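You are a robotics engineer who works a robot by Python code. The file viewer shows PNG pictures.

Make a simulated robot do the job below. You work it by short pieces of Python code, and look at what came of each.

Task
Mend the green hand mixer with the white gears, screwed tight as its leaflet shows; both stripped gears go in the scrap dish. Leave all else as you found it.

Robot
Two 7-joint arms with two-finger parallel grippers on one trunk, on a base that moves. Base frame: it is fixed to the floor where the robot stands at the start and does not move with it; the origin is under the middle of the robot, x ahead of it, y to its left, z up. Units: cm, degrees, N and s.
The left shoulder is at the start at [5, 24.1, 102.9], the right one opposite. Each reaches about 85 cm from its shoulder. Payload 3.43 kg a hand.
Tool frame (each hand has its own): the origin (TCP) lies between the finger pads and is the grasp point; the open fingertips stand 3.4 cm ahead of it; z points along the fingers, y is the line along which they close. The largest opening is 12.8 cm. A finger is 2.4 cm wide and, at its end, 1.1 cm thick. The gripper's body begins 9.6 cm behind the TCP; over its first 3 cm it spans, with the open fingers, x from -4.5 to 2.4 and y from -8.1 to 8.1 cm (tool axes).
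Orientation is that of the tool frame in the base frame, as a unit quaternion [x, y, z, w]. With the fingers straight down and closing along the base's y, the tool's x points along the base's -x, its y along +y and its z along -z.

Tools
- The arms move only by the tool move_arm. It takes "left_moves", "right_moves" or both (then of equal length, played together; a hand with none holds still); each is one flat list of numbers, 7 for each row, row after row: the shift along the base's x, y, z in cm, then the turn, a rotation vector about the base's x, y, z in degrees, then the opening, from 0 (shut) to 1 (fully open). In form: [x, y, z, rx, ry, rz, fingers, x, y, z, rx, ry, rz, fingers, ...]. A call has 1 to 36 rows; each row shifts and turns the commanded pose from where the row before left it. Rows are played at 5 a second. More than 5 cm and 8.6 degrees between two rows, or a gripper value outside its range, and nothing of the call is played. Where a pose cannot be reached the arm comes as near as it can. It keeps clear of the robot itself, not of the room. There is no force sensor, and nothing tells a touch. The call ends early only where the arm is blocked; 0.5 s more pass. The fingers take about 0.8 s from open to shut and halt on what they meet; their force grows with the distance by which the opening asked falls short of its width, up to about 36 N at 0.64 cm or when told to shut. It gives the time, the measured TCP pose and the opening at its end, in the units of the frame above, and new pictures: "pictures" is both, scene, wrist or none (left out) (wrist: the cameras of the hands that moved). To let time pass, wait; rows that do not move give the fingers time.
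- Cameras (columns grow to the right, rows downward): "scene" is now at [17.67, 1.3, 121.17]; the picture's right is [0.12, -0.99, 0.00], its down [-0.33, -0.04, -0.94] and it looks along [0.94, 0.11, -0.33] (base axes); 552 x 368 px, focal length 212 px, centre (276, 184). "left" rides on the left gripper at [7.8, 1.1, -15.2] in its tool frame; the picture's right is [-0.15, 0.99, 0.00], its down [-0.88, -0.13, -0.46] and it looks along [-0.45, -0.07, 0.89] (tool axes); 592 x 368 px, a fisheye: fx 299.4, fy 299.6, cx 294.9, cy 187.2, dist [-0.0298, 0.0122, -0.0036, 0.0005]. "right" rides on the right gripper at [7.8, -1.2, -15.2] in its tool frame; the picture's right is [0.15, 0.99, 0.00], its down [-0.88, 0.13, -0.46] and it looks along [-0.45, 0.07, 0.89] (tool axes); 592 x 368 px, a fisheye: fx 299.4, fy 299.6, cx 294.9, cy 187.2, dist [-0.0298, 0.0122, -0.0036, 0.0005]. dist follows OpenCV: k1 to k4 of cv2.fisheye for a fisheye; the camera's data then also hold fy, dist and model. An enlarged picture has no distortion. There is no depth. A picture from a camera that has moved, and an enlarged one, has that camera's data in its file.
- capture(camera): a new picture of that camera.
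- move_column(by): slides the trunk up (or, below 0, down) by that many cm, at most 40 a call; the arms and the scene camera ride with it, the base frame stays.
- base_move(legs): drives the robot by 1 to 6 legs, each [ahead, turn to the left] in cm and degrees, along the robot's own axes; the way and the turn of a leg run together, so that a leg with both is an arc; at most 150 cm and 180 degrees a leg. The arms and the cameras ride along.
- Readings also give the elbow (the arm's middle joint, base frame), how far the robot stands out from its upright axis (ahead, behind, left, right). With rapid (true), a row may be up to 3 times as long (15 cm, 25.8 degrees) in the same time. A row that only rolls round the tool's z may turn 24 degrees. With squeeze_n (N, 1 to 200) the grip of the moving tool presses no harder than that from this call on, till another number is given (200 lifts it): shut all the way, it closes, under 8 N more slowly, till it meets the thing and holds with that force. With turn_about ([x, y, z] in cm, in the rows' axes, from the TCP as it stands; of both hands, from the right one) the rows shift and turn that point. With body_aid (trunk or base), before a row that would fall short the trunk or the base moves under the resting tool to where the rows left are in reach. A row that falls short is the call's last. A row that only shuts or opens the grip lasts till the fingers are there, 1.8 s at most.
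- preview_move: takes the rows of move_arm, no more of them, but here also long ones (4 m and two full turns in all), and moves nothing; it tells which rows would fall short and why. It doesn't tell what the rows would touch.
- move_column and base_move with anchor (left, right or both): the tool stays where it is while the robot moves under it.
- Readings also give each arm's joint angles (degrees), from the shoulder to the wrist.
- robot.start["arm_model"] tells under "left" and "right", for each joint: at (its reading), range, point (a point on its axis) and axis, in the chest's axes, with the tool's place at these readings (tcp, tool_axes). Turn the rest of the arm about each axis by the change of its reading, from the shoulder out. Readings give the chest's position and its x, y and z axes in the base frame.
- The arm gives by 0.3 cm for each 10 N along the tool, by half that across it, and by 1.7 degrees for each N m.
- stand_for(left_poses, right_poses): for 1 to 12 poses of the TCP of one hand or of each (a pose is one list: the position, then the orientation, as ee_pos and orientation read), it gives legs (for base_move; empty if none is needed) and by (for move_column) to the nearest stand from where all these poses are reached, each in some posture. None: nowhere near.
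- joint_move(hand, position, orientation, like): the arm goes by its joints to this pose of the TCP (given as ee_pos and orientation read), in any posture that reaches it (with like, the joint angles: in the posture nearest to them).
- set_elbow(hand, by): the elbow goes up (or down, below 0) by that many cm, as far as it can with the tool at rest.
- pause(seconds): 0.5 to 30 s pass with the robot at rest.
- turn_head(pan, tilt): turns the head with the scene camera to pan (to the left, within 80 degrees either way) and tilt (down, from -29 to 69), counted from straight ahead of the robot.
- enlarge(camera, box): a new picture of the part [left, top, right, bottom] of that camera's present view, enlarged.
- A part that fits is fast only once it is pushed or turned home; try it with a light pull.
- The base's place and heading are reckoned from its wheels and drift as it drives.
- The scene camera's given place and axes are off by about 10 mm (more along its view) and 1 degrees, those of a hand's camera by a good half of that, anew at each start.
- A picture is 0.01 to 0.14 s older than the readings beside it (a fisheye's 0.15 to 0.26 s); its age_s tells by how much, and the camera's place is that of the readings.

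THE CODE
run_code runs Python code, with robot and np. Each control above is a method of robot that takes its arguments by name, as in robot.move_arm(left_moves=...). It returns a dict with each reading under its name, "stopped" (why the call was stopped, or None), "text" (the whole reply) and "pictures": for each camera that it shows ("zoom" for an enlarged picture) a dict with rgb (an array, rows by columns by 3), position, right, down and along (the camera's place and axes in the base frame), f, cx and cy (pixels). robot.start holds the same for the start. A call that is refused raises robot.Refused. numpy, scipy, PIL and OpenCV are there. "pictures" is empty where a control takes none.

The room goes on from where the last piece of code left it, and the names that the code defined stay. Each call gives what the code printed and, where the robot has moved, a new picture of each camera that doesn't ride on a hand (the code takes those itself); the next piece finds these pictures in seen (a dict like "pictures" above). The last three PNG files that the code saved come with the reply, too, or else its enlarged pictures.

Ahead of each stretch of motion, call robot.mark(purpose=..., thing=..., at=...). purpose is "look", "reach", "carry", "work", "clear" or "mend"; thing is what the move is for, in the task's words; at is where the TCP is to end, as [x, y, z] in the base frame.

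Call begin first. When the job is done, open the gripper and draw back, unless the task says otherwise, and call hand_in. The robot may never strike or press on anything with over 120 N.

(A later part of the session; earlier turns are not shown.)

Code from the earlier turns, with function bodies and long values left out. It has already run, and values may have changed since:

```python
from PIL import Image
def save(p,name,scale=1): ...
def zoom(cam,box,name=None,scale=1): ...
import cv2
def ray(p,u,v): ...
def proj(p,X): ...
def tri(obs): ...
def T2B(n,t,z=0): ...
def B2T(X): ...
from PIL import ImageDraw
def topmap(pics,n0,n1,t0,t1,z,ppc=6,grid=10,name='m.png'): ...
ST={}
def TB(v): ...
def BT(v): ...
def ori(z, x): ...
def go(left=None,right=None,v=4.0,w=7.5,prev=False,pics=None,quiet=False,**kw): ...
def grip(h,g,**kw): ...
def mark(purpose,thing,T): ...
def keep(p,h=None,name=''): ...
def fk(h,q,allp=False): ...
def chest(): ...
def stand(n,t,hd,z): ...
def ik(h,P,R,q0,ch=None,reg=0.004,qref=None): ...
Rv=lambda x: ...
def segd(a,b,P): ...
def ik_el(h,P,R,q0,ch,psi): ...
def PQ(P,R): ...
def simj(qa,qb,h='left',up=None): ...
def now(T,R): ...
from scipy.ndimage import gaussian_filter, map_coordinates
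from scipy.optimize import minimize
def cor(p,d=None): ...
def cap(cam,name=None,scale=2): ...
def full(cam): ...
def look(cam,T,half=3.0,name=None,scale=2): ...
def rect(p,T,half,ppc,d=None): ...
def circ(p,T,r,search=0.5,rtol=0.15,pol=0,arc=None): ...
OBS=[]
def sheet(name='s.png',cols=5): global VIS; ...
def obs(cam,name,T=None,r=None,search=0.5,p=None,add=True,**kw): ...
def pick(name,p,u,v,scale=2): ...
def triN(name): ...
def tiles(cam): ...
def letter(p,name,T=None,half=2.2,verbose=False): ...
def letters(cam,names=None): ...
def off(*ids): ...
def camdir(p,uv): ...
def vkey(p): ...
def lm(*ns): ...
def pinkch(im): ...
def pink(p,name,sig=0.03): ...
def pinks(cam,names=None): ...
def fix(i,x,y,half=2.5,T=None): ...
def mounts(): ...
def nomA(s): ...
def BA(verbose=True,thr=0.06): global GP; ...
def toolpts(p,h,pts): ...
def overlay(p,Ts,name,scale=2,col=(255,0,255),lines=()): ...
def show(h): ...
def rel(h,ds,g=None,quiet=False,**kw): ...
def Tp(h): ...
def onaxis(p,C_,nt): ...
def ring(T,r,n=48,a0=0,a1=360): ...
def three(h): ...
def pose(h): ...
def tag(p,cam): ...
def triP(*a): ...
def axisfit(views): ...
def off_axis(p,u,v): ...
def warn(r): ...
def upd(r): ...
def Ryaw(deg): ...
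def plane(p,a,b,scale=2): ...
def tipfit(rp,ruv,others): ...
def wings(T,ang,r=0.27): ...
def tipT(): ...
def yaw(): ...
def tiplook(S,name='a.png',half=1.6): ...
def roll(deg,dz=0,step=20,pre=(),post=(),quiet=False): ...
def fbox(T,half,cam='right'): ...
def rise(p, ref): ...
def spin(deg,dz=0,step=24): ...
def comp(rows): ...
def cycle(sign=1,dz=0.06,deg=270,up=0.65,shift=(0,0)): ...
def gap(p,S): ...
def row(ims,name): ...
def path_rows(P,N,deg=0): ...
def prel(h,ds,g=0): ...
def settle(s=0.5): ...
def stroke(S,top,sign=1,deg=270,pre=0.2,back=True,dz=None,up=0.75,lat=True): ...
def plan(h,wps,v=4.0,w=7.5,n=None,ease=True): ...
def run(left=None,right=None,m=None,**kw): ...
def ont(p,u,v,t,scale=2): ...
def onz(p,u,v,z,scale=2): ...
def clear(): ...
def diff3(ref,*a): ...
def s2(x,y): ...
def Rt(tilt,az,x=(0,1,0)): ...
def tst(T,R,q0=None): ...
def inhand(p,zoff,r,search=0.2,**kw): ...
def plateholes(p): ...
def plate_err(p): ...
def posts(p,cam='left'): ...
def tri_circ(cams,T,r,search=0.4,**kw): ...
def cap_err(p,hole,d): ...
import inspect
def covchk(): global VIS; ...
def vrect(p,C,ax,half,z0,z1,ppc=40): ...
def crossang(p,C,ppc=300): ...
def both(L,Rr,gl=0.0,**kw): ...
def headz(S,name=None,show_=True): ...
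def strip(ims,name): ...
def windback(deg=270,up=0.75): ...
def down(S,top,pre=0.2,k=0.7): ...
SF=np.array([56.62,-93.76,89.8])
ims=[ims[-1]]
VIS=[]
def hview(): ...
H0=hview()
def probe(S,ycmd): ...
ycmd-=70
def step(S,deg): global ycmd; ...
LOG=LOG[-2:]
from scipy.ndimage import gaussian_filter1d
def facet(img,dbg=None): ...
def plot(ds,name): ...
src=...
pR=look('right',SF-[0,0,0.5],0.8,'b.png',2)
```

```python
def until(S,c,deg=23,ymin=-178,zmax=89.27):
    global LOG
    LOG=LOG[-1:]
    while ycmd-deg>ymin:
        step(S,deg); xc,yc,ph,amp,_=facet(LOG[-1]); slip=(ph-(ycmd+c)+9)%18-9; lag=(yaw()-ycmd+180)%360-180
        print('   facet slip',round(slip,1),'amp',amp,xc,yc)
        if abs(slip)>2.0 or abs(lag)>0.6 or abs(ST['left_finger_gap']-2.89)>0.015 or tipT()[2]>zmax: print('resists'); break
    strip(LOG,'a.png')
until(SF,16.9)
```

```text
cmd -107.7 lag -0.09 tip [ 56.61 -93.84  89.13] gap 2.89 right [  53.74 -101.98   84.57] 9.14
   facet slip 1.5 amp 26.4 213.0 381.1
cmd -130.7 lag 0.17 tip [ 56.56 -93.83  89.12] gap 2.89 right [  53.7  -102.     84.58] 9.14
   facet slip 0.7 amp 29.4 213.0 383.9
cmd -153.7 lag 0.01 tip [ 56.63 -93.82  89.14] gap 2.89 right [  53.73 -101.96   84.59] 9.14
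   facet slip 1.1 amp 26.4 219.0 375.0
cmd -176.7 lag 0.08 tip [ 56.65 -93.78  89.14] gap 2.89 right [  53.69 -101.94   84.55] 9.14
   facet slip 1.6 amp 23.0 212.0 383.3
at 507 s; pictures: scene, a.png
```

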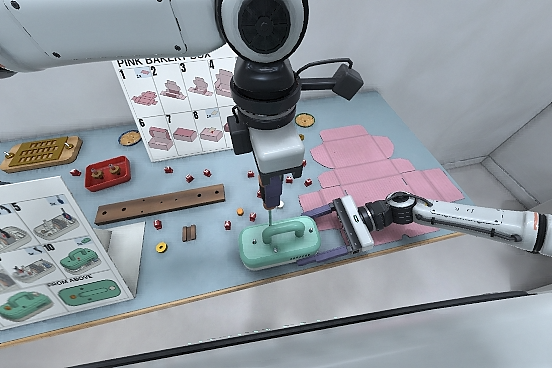

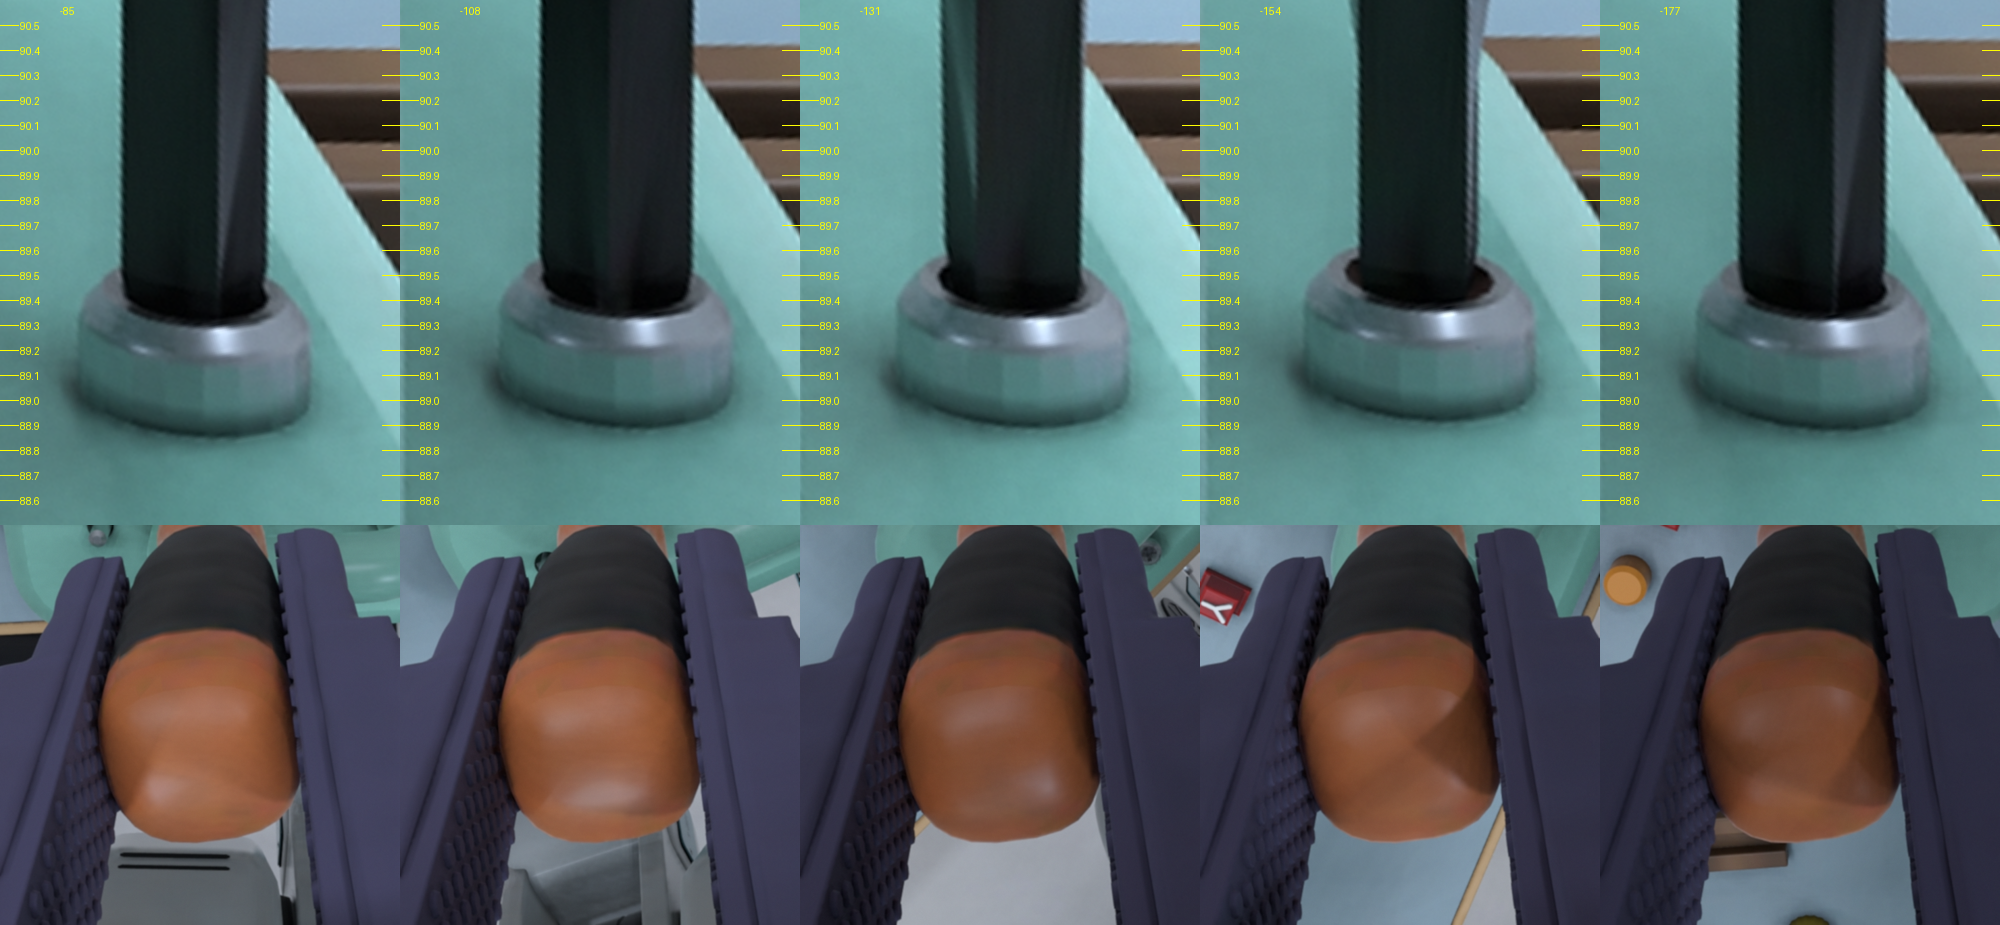

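```python
print([k for k in pR.keys()]); print(pR.get('box'))
H1=hview()
def edges(a): g=a.astype(float); return np.sqrt(sum(gaussian_filter(g[...,i],1,order=(0,1))**2+gaussian_filter(g[...,i],1,order=(1,0))**2 for i in range(3)))
def ana(a,b,name):
    ea,eb=edges(a),edges(b); o=np.stack([ea/np.percentile(ea,98),eb/np.percentile(eb,98),eb/np.percentile(eb,98)],-1); Image.fromarray((255*np.clip(o,0,1)).astype(np.uint8)).resize((1184,1184),Image.LANCZOS).save(name)
ana(H0['rgb'],H1['rgb'],'a.png')
pR2=look('right',SF-[0,0,0.5],0.8); ana(pR['rgb'],pR2['rgb'],'b.png')
look('right',(53.64,-105,86),5,'c.png',2)
```

```text
['position', 'right', 'down', 'along', 'f', 'cx', 'cy', 'age_s', 'rgb', 'cam', 'time', 'st']
None
at 507 s; pictures: a.png, b.png, c.png
```

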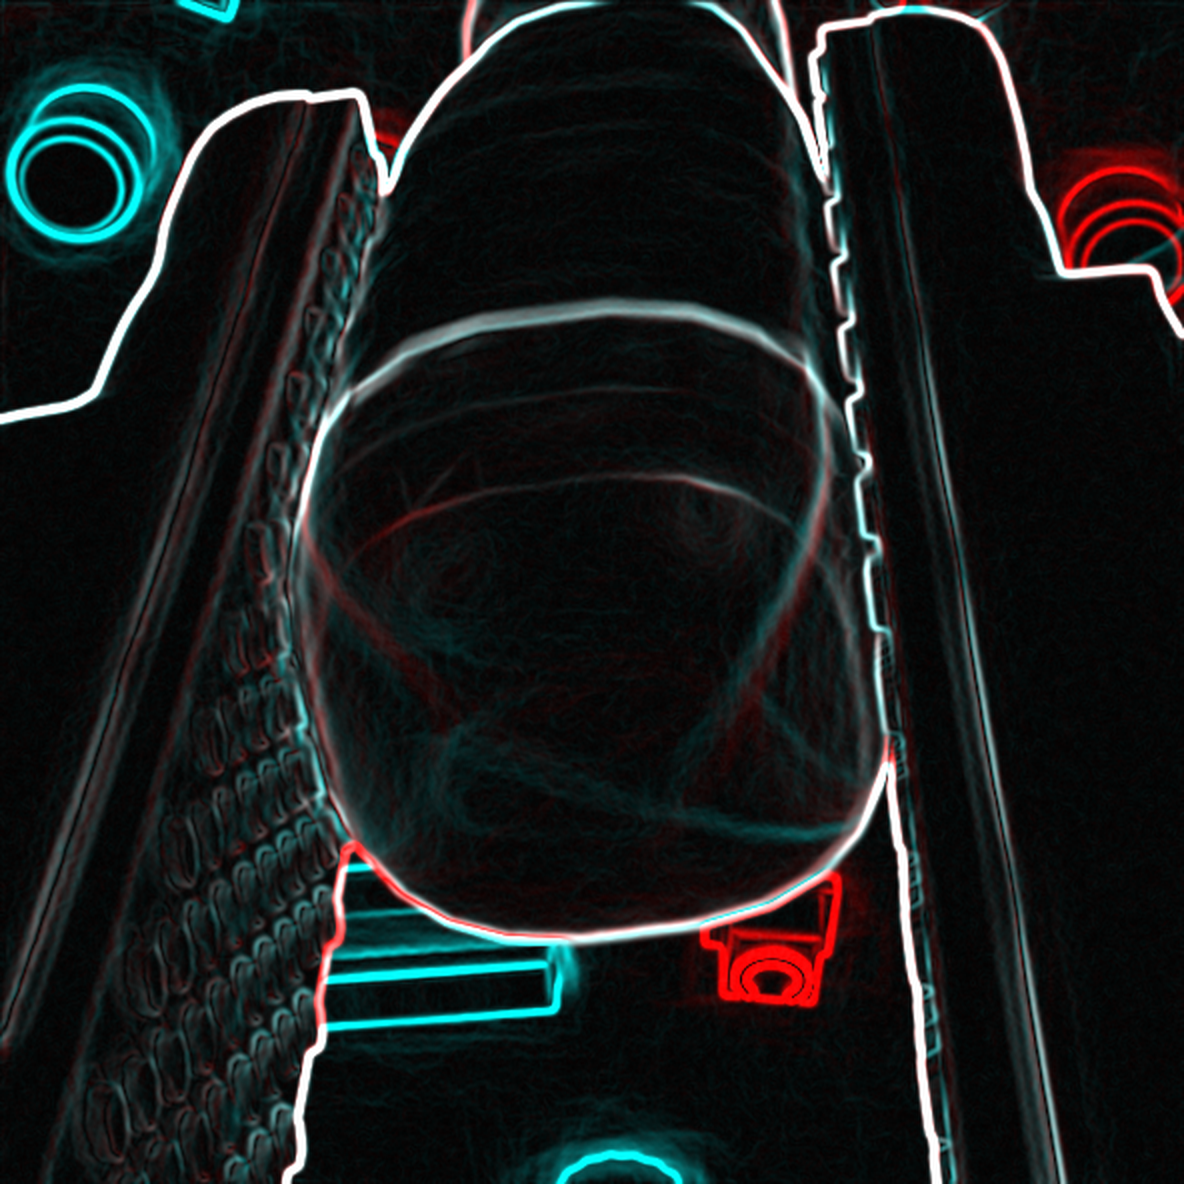

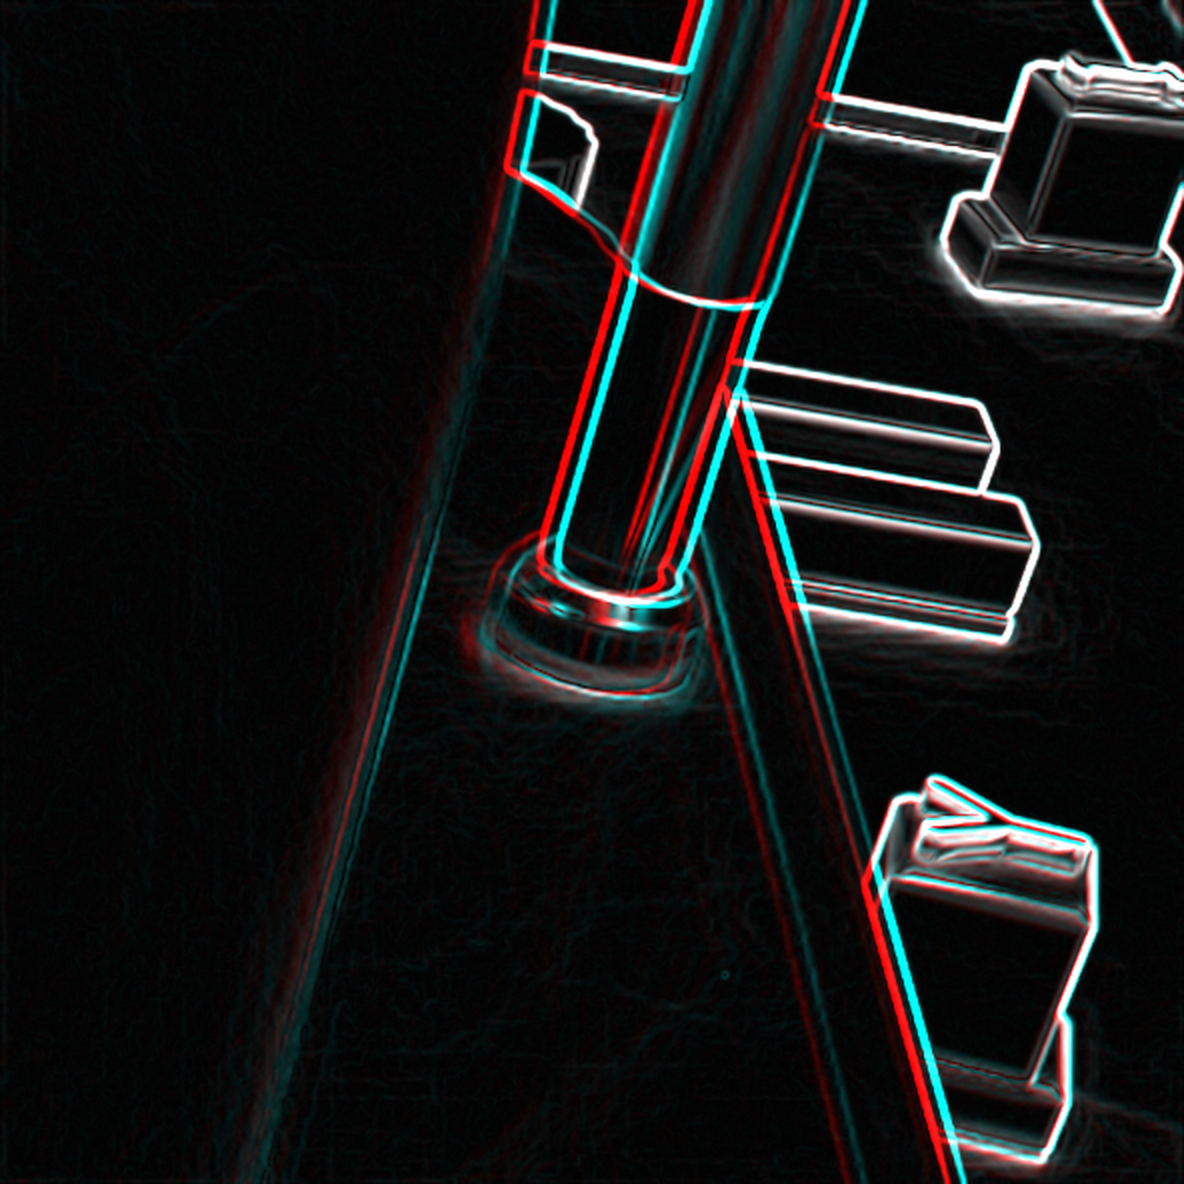

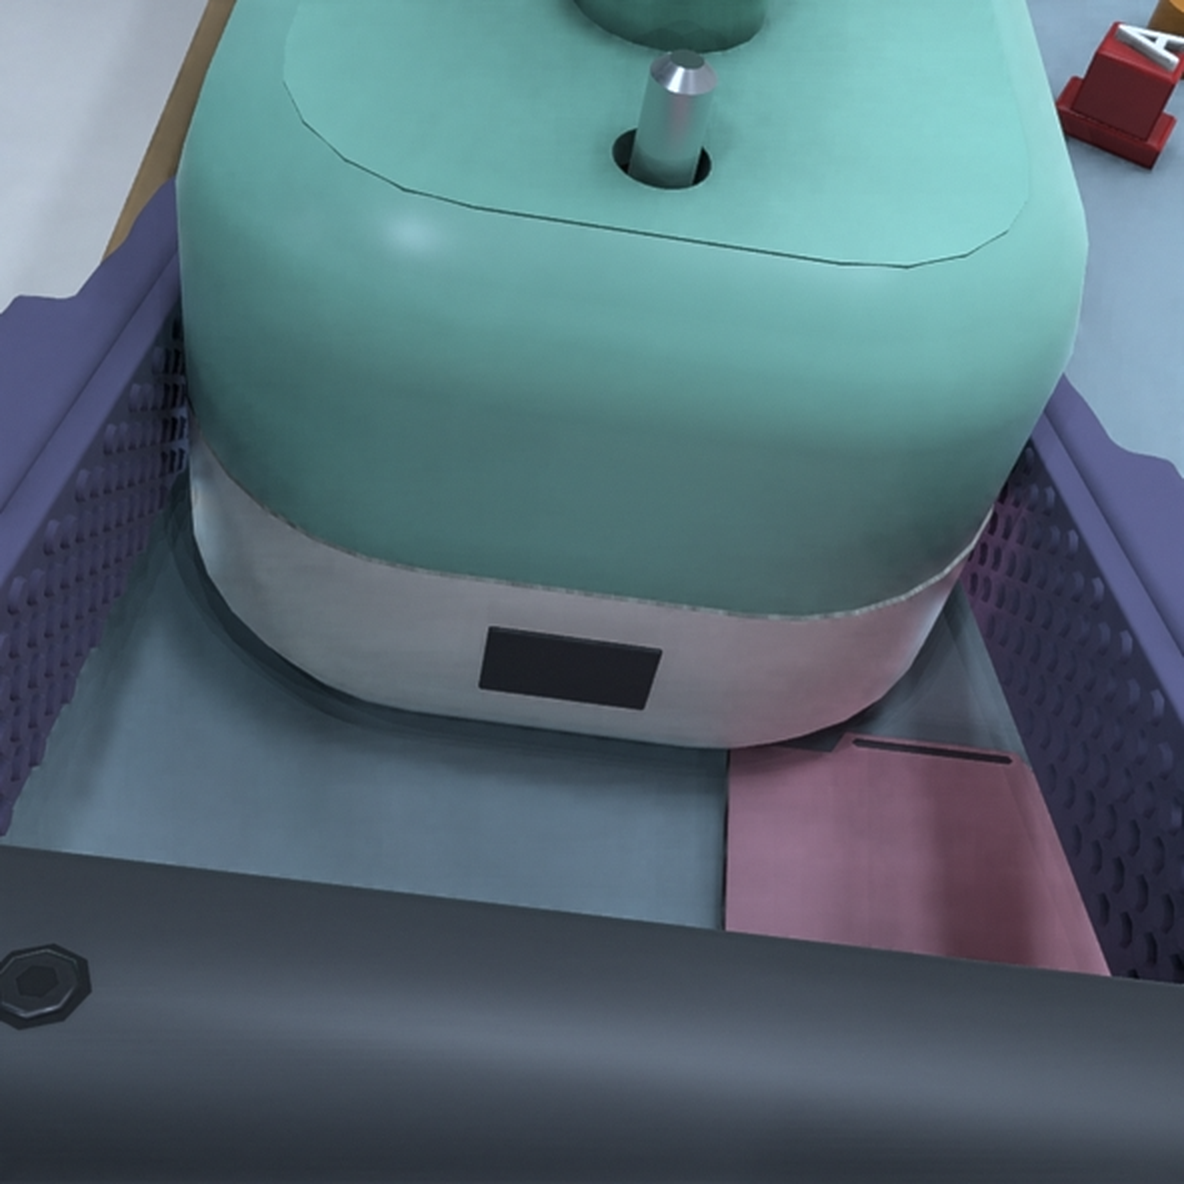

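```python
def hedge(a):
    a=np.array(a).astype(float); a=cv2.resize(a,(400,400),interpolation=cv2.INTER_AREA) if a.shape[0]!=400 else a
    o=gaussian_filter((a[...,0]-a[...,2])/(a.sum(-1)+30),1.0); top=[];bot=[]
    for x in range(140,262,4):
        col=o[:,x]; ref=np.median(col[135:160]); y=80+np.argmax(col[80:150]>ref/2); top.append(y-(col[y]-ref/2)/(col[y]-col[y-1]))
        ref=np.median(col[270:285]); y=285+np.argmax(col[285:340]<ref/2); bot.append(y-(col[y]-ref/2)/(col[y]-col[y-1]))
    return np.array(top),np.array(bot)
t0,b0=hedge(H0['rgb']); xs=np.arange(140,262,4)-200
def twist(a):
    t1,b1=hedge(a); return np.degrees(np.polyfit(xs,t1-t0,1)[0]).round(2),np.degrees(np.polyfit(xs,b1-b0,1)[0]).round(2)
for im in LOG: print(twist(np.array(im)[525:]))
print('now',twist(H1['rgb']))
```

```text
(np.float64(-0.06), np.float64(-5.42))
(np.float64(0.05), np.float64(-4.61))
(np.float64(0.09), np.float64(-4.51))
(np.float64(-0.05), np.float64(-4.78))
(np.float64(-0.27), np.float64(-6.16))
now (np.float64(-0.26), np.float64(-6.18))
at 507 s; pictures: none, as the robot has not moved
```

```python
covchk(); obs('scene','sw',(53.75,-102.83,90.25),0.15,0.2,add=False,pol=-1); obs('scene','swh',(53.75,-102.8,89.0),0.455,0.3,add=False,arc=(20,200))
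sheet('a.png')
look('right',(53.64,-104,87),6,'b.png',2); look('scene',(53,-96,87),11,'c.png',2); show('right'); show('left')
```

```text
181 scene hole [ 53.89 -89.61  89.  ] r 0.463 s 5.36
181 right hole [  53.73 -102.62   89.  ] r 0.465 s 6.77
181 scene sn [ 50.94 -93.86  89.8 ] r 0.282 s 4.01
181 scene rod [ 53.88 -89.67  90.4 ] r 0.155 s 4.84
181 scene sw [  53.76 -102.9    90.25] r 0.154 s 4.91
181 scene swh [  53.79 -102.88   89.  ] r 0.46 s 4.92
right T [53.69 -101.94 84.55] z [0.004 0.948 -0.319] x [-0.001 0.319 0.948] gap 9.14 q [34 59 -78 98 -32 45 -116] elb [34 -140 109] t 507.2
left T [56.67 -94.04 106.76] z [0.003 0.004 -1.000] x [0.059 -0.998 -0.003] gap 2.89 q [101 10 -88 104 102 -92 -168] elb [59 -64 129] t 507.2
at 507 s; pictures: a.png, b.png, c.png
```

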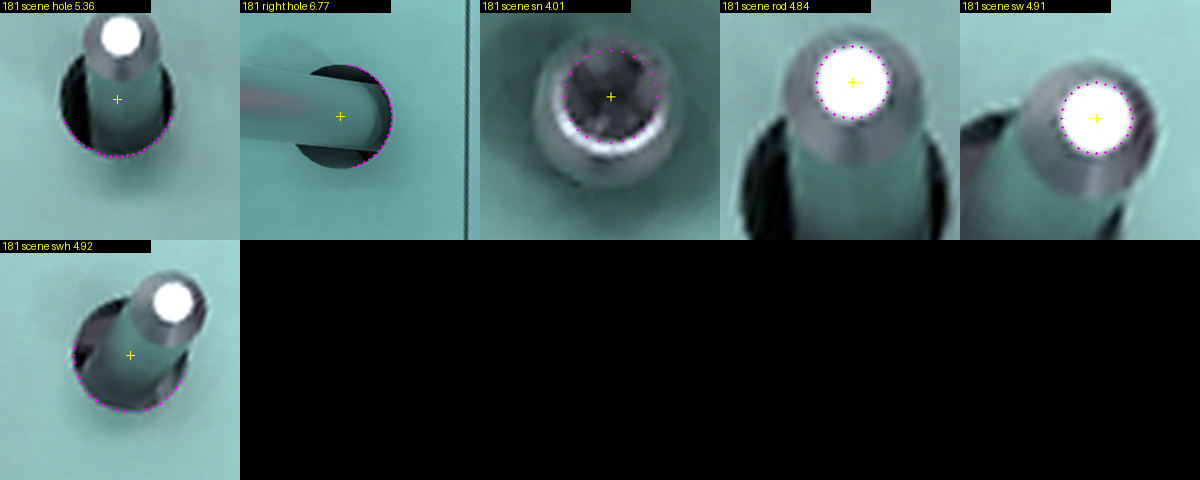

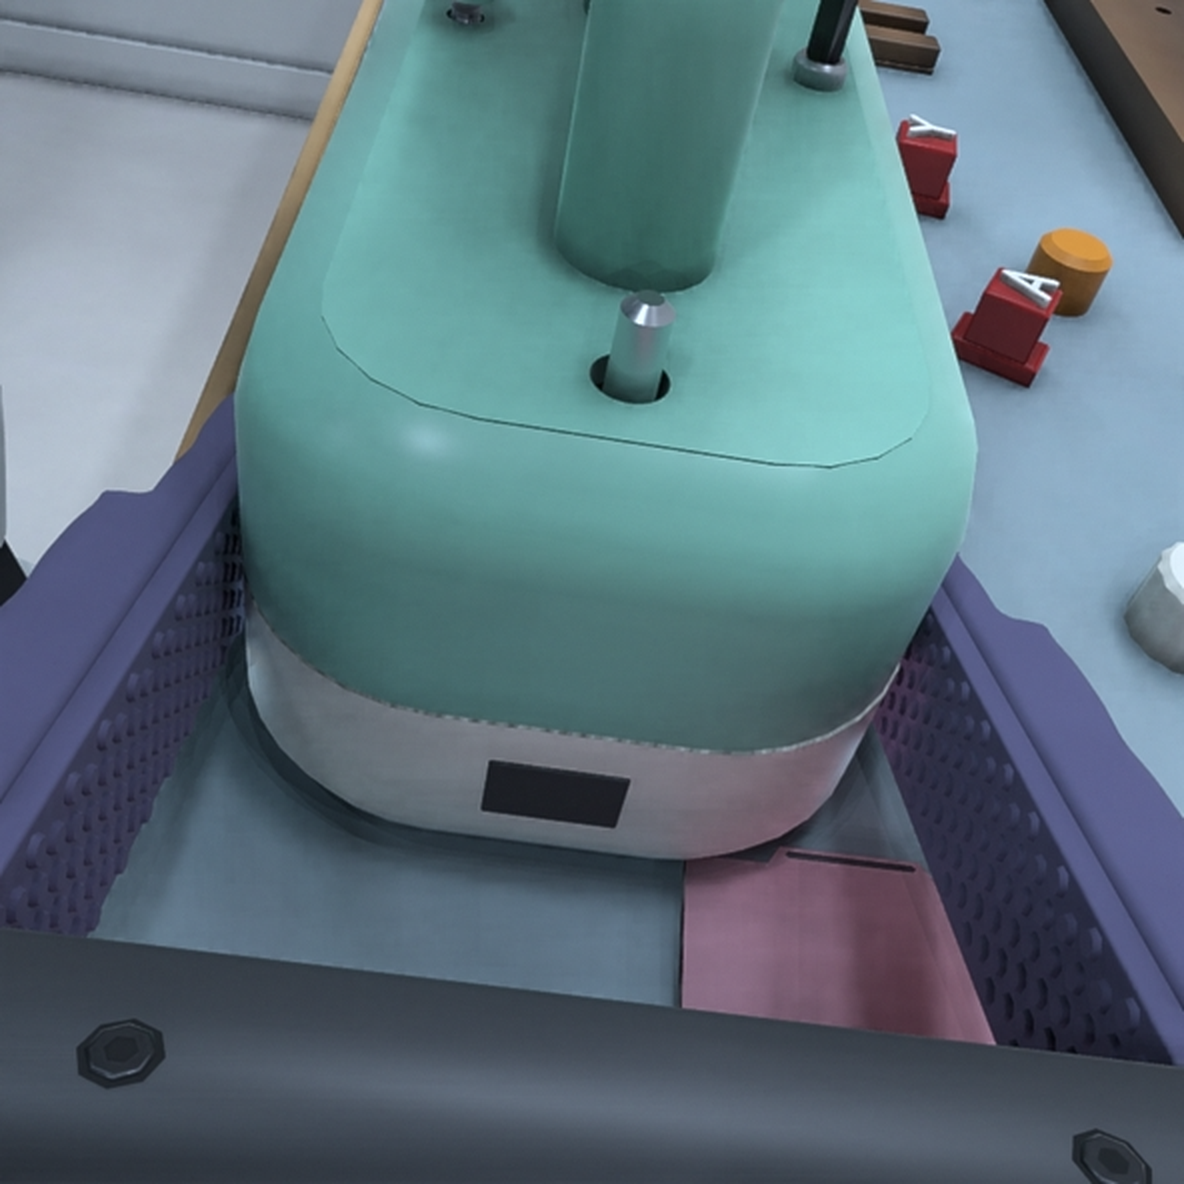

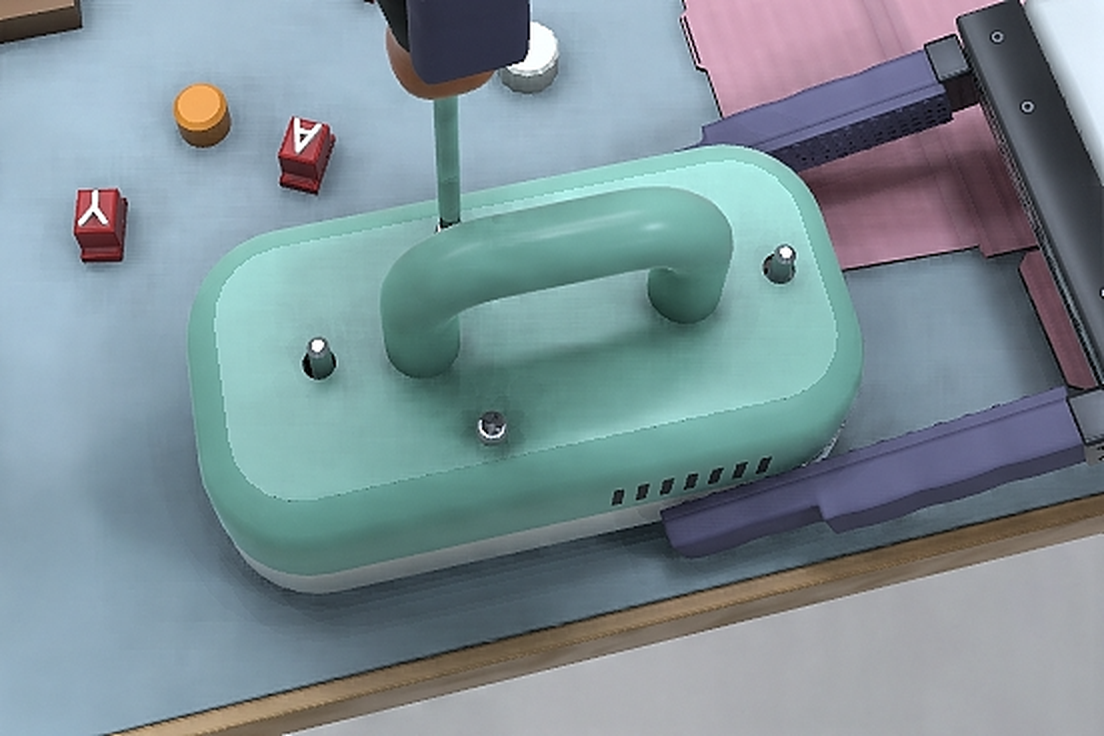

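```python
def ryaw(): z=BT(pose('right')[1].apply([0,0,1])); return -np.degrees(np.arctan2(z[0],z[1]))
import io,contextlib
def rodn():
    global VIS
    with contextlib.redirect_stdout(io.StringIO()):
        a=obs('scene','rod',(53.85,-89.65,90.4),0.15,0.35,add=False,pol=-1); b=obs('scene','sw',(53.76,-102.9,90.25),0.15,0.3,add=False,pol=-1)
    VIS=[]; return a[:2].round(3),round(-np.degrees(np.arctan2(a[0]-b[0],a[1]-b[1])),2)
def load(tagx):
    a=(round((yaw()-ycmd+180)%360-180,2),round(ryaw(),2)); settle()
    print(tagx,'at end: lag,ryaw',a,'| settled',round((yaw()-ycmd+180)%360-180,2),round(ryaw(),2),'mixer',rodn(),'tip',tipT(),ST['left_joint angles'][6])
print('before',round(ryaw(),2),rodn())
windback(90,0.85); ycmd+=90; load('free')
SF=np.array([56.68,-93.83,89.8])
```

```text
before -0.25 (array([ 53.88, -89.67]), np.float64(-0.53))
free at end: lag,ryaw (np.float64(0.2), np.float64(0.03)) | settled 0.06 0.1 mixer (array([ 53.77, -89.62]), np.float64(-0.18)) tip [ 56.73 -93.87  89.73] -80.2
at 510 s; pictures: scene, 1940_zoom.png, 1948_zoom.png, 1949_zoom.png
```

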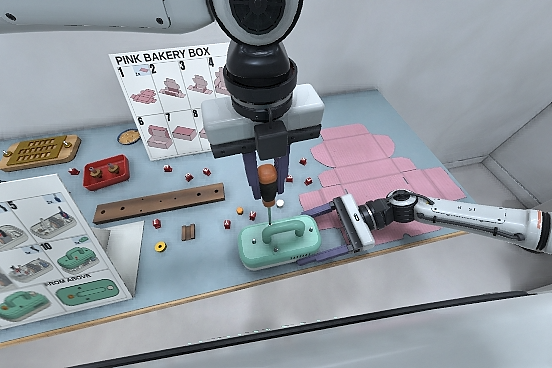

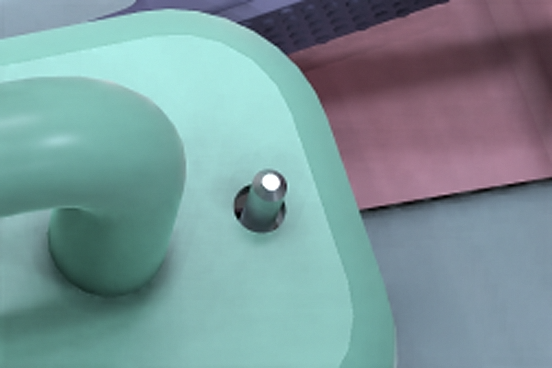

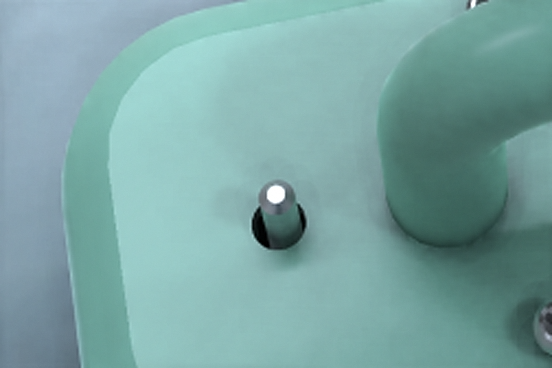

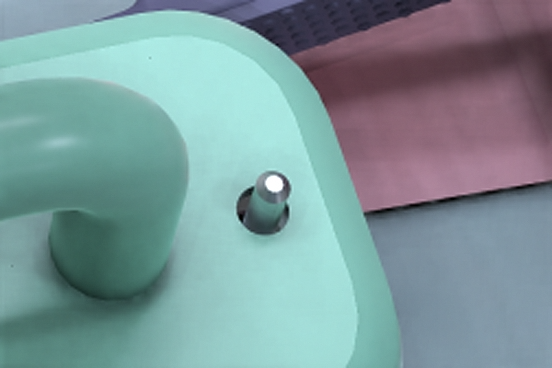

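```python
pR=look('right',SF-[0,0,0.2],0.8,'a.png',2); pS=look('scene',SF-[0,0,0.2],0.8,'b.png',2); pL=look('left',SF-[0,0,0.2],0.8,'c.png',2)
```

```text
at 510 s; pictures: a.png, b.png, c.png
```

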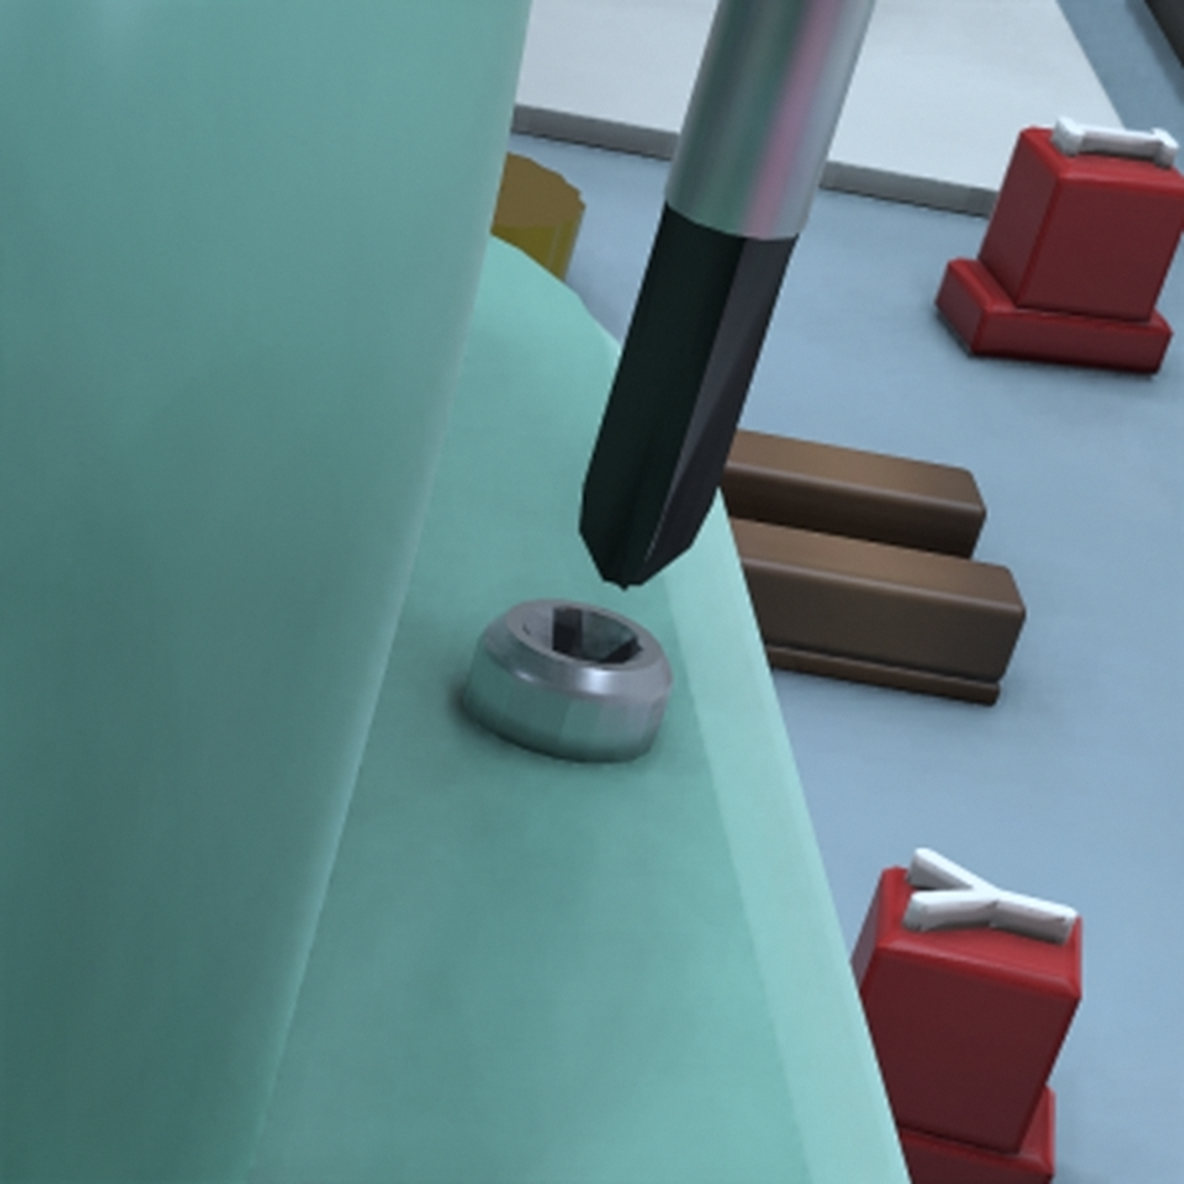

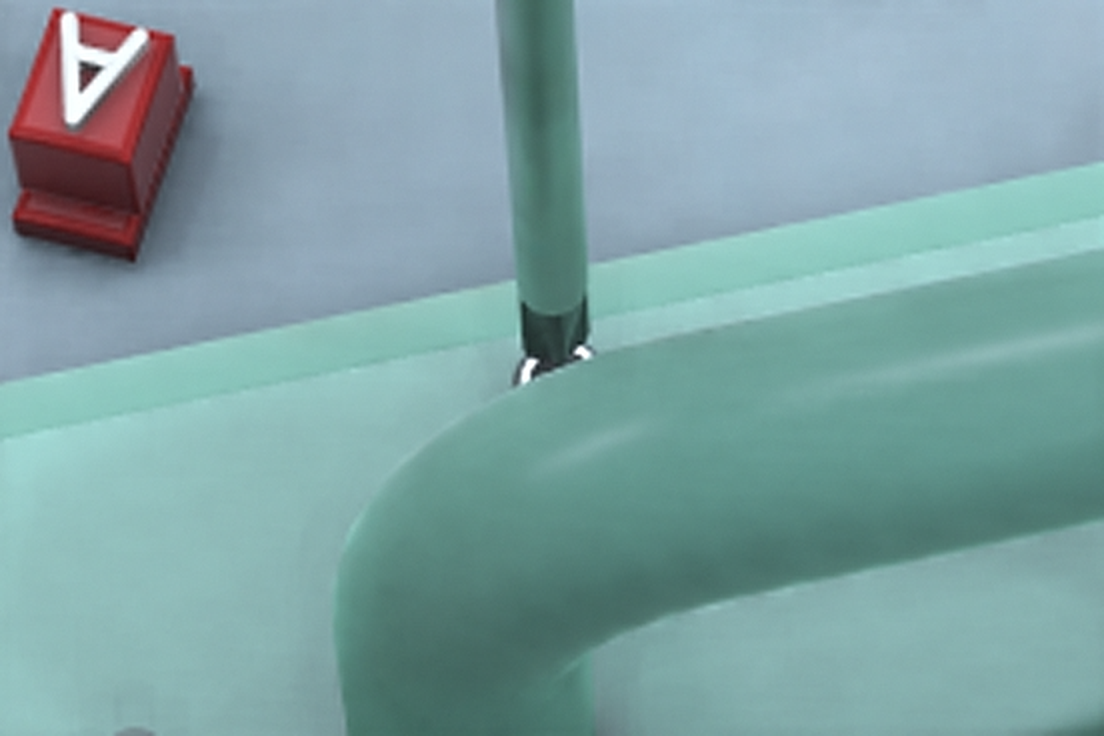

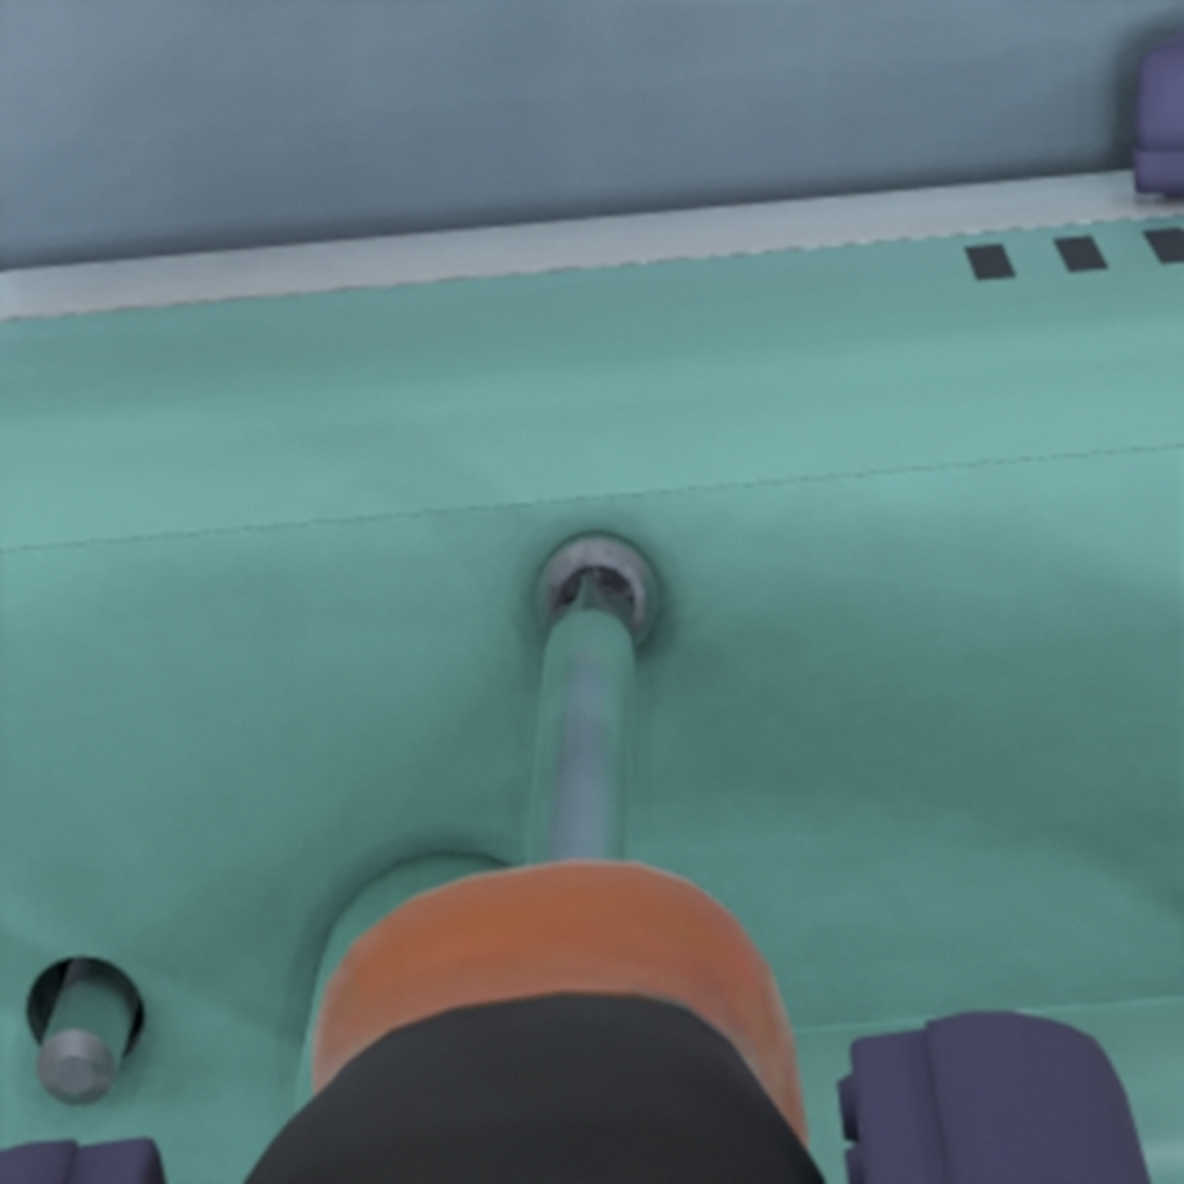

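```python
look('right',(53.7,-106.0,85.35),0.8,'a.png',2); look('left',(58.3,-91,85.35),1.5,'b.png',2); look('scene',(49.0,-93,85.35),1.5,'c.png',2)
print([(o['id'],o['name'],o['p']['cam'],round(o['p']['time'])) for o in OBS if o['p']['cam']=='right'])
```

```text
Traceback (most recent call last):
  File "code222", line 3, in <module>
    print([(o['id'],o['name'],o['p']['cam'],round(o['p']['time'])) for o in OBS if o['p']['cam']=='right'])
                                                  ~~~~~~^^^^^^^^
KeyError: 'time'
at 510 s; pictures: a.png, b.png, c.png
```

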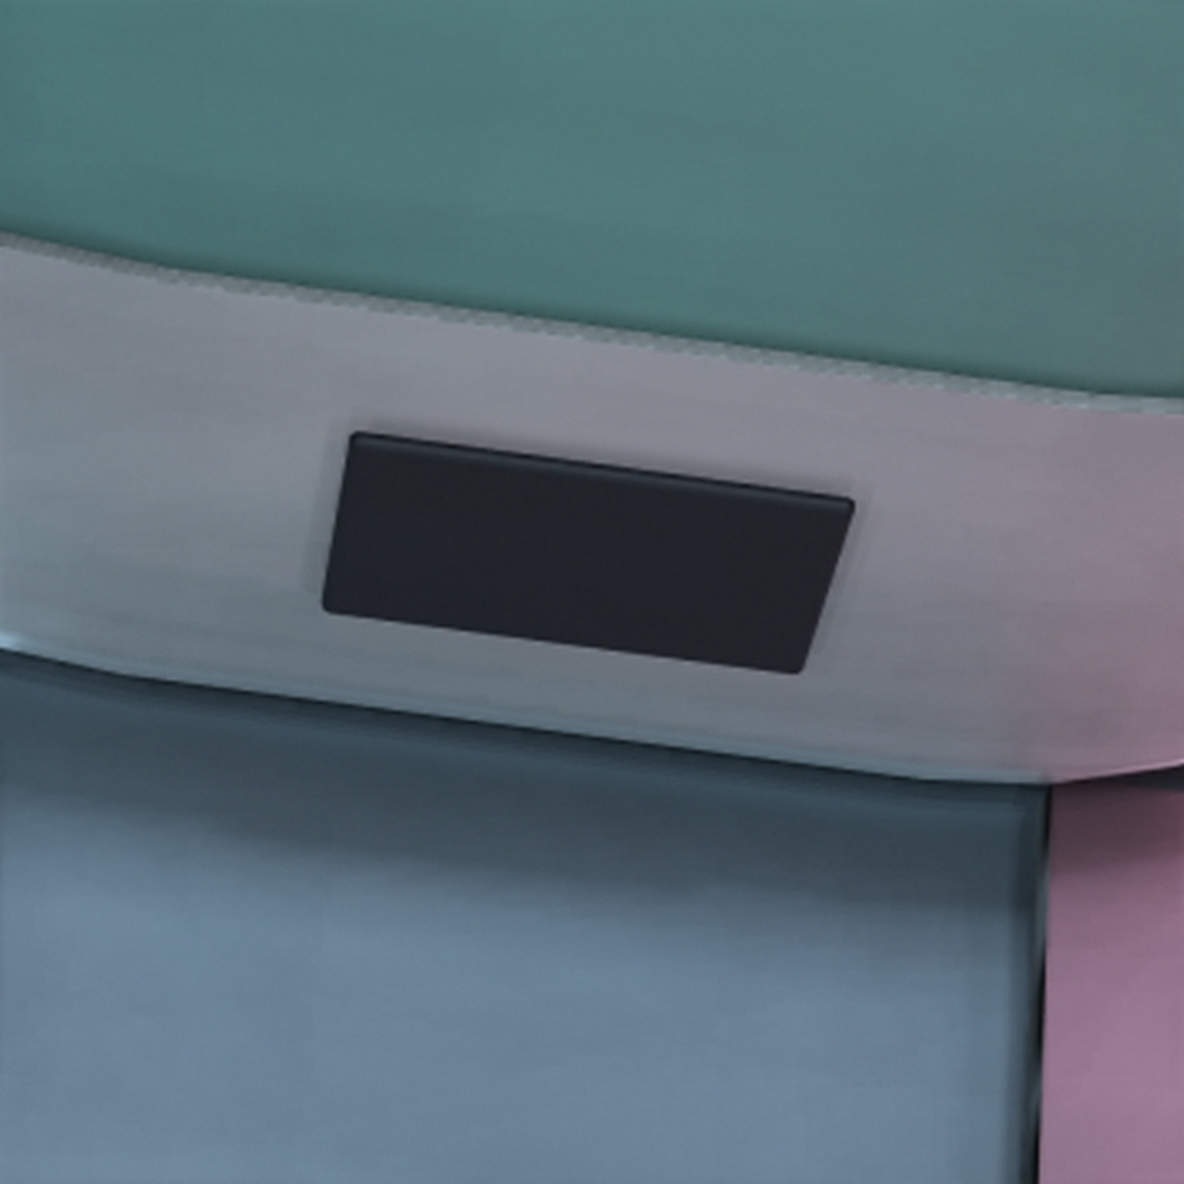

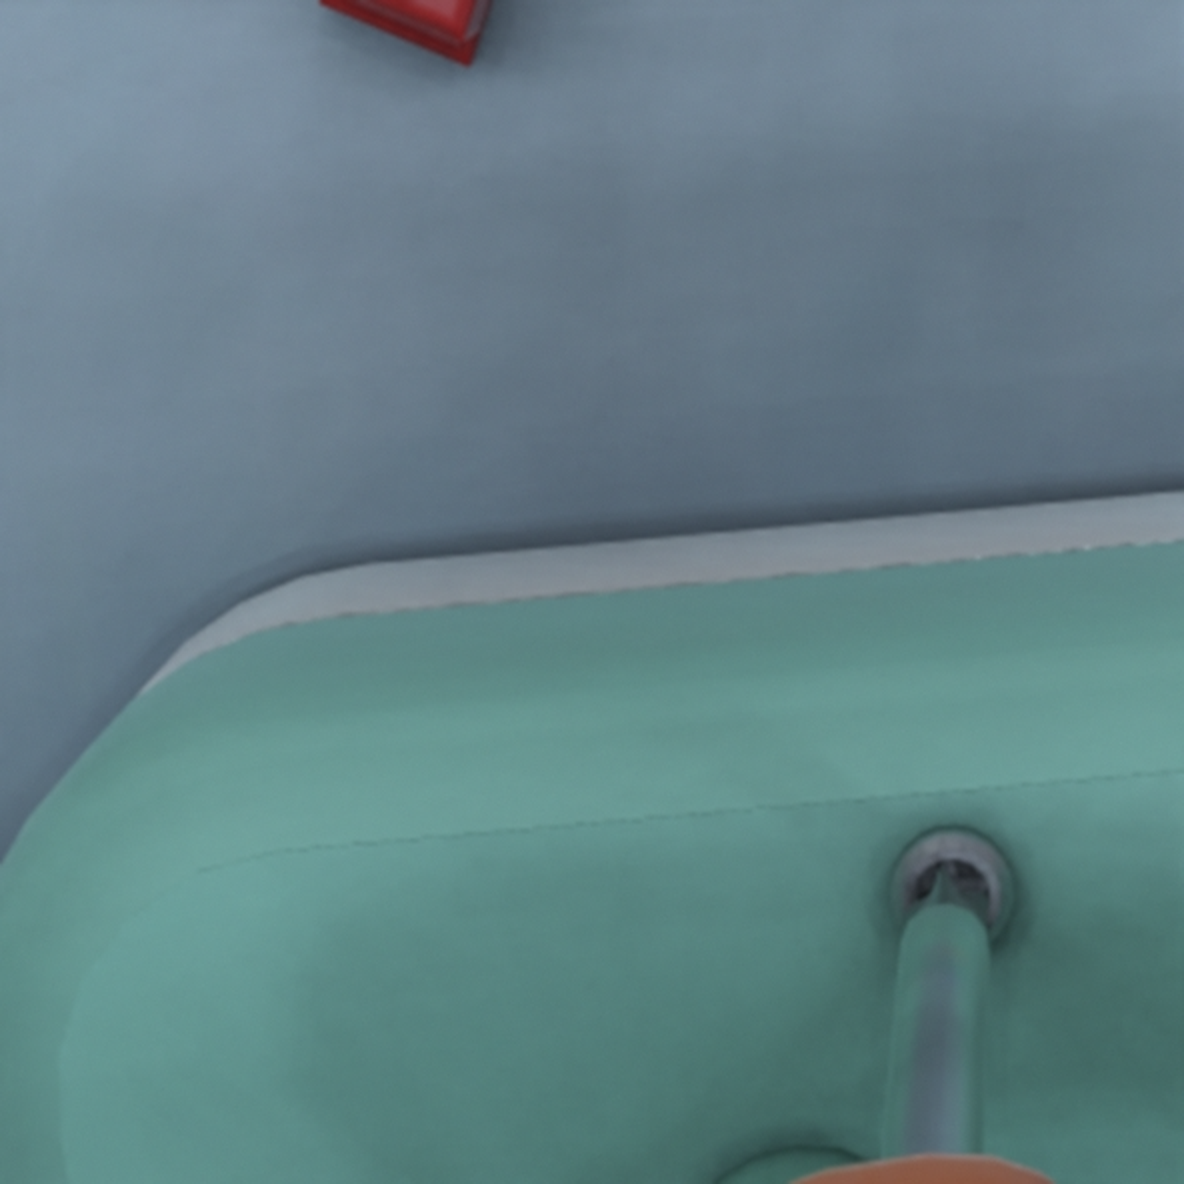

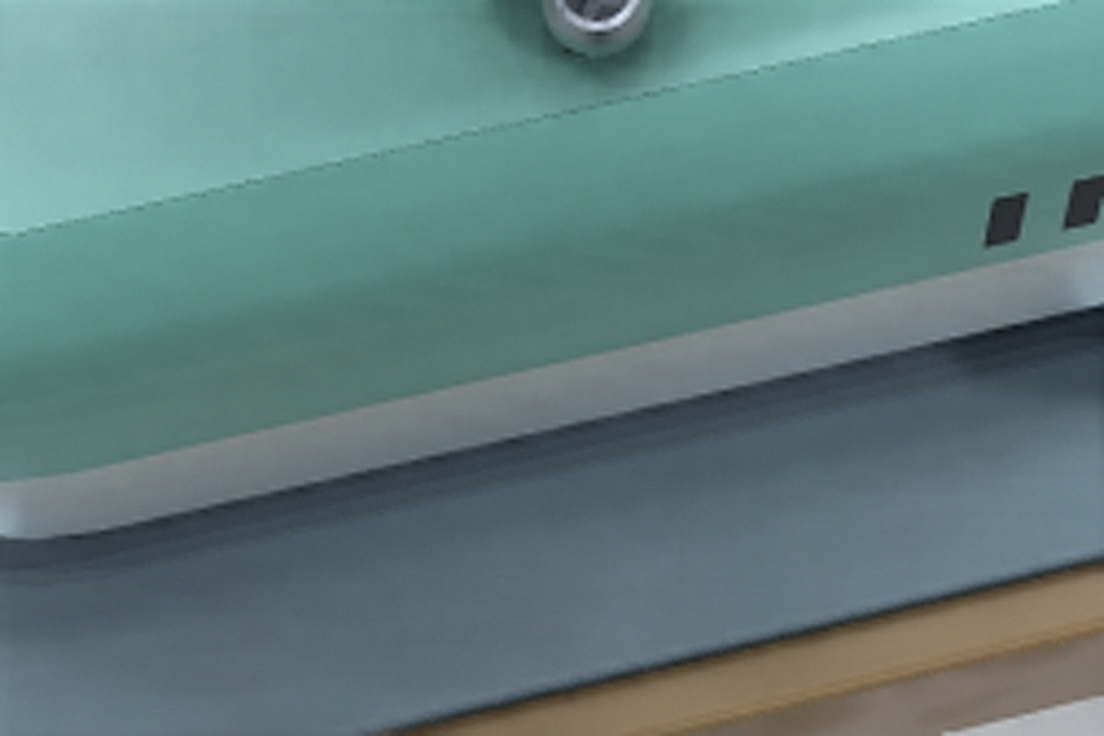

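```python
F=cor(full('right')); u,v=proj(F,TB((56.65,-93.8,89.3)))[0]; BOX=[int(u)-30,int(v)-30,int(u)+30,int(v)+30]; RAW=[]
def raw(): RAW.append((ycmd,tag(zoom('right',BOX),'right')))
raw()
rows=spin(180); rows[0]=(-0.1,0.03,*rows[0][2:])
rel('left',comp(rows+[(0,0,0)]),rapid=True,quiet=True); ycmd+=180; load('free')
tiplook(SF-[0,0,0.2],'a.png',0.8)
```

```text
free at end: lag,ryaw (np.float64(0.09), np.float64(0.15)) | settled -0.16 0.09 mixer (array([ 53.74, -89.65]), np.float64(-0.11)) tip [ 56.56 -93.8   89.7 ] 89.3
at 513 s; pictures: scene, a.png
```

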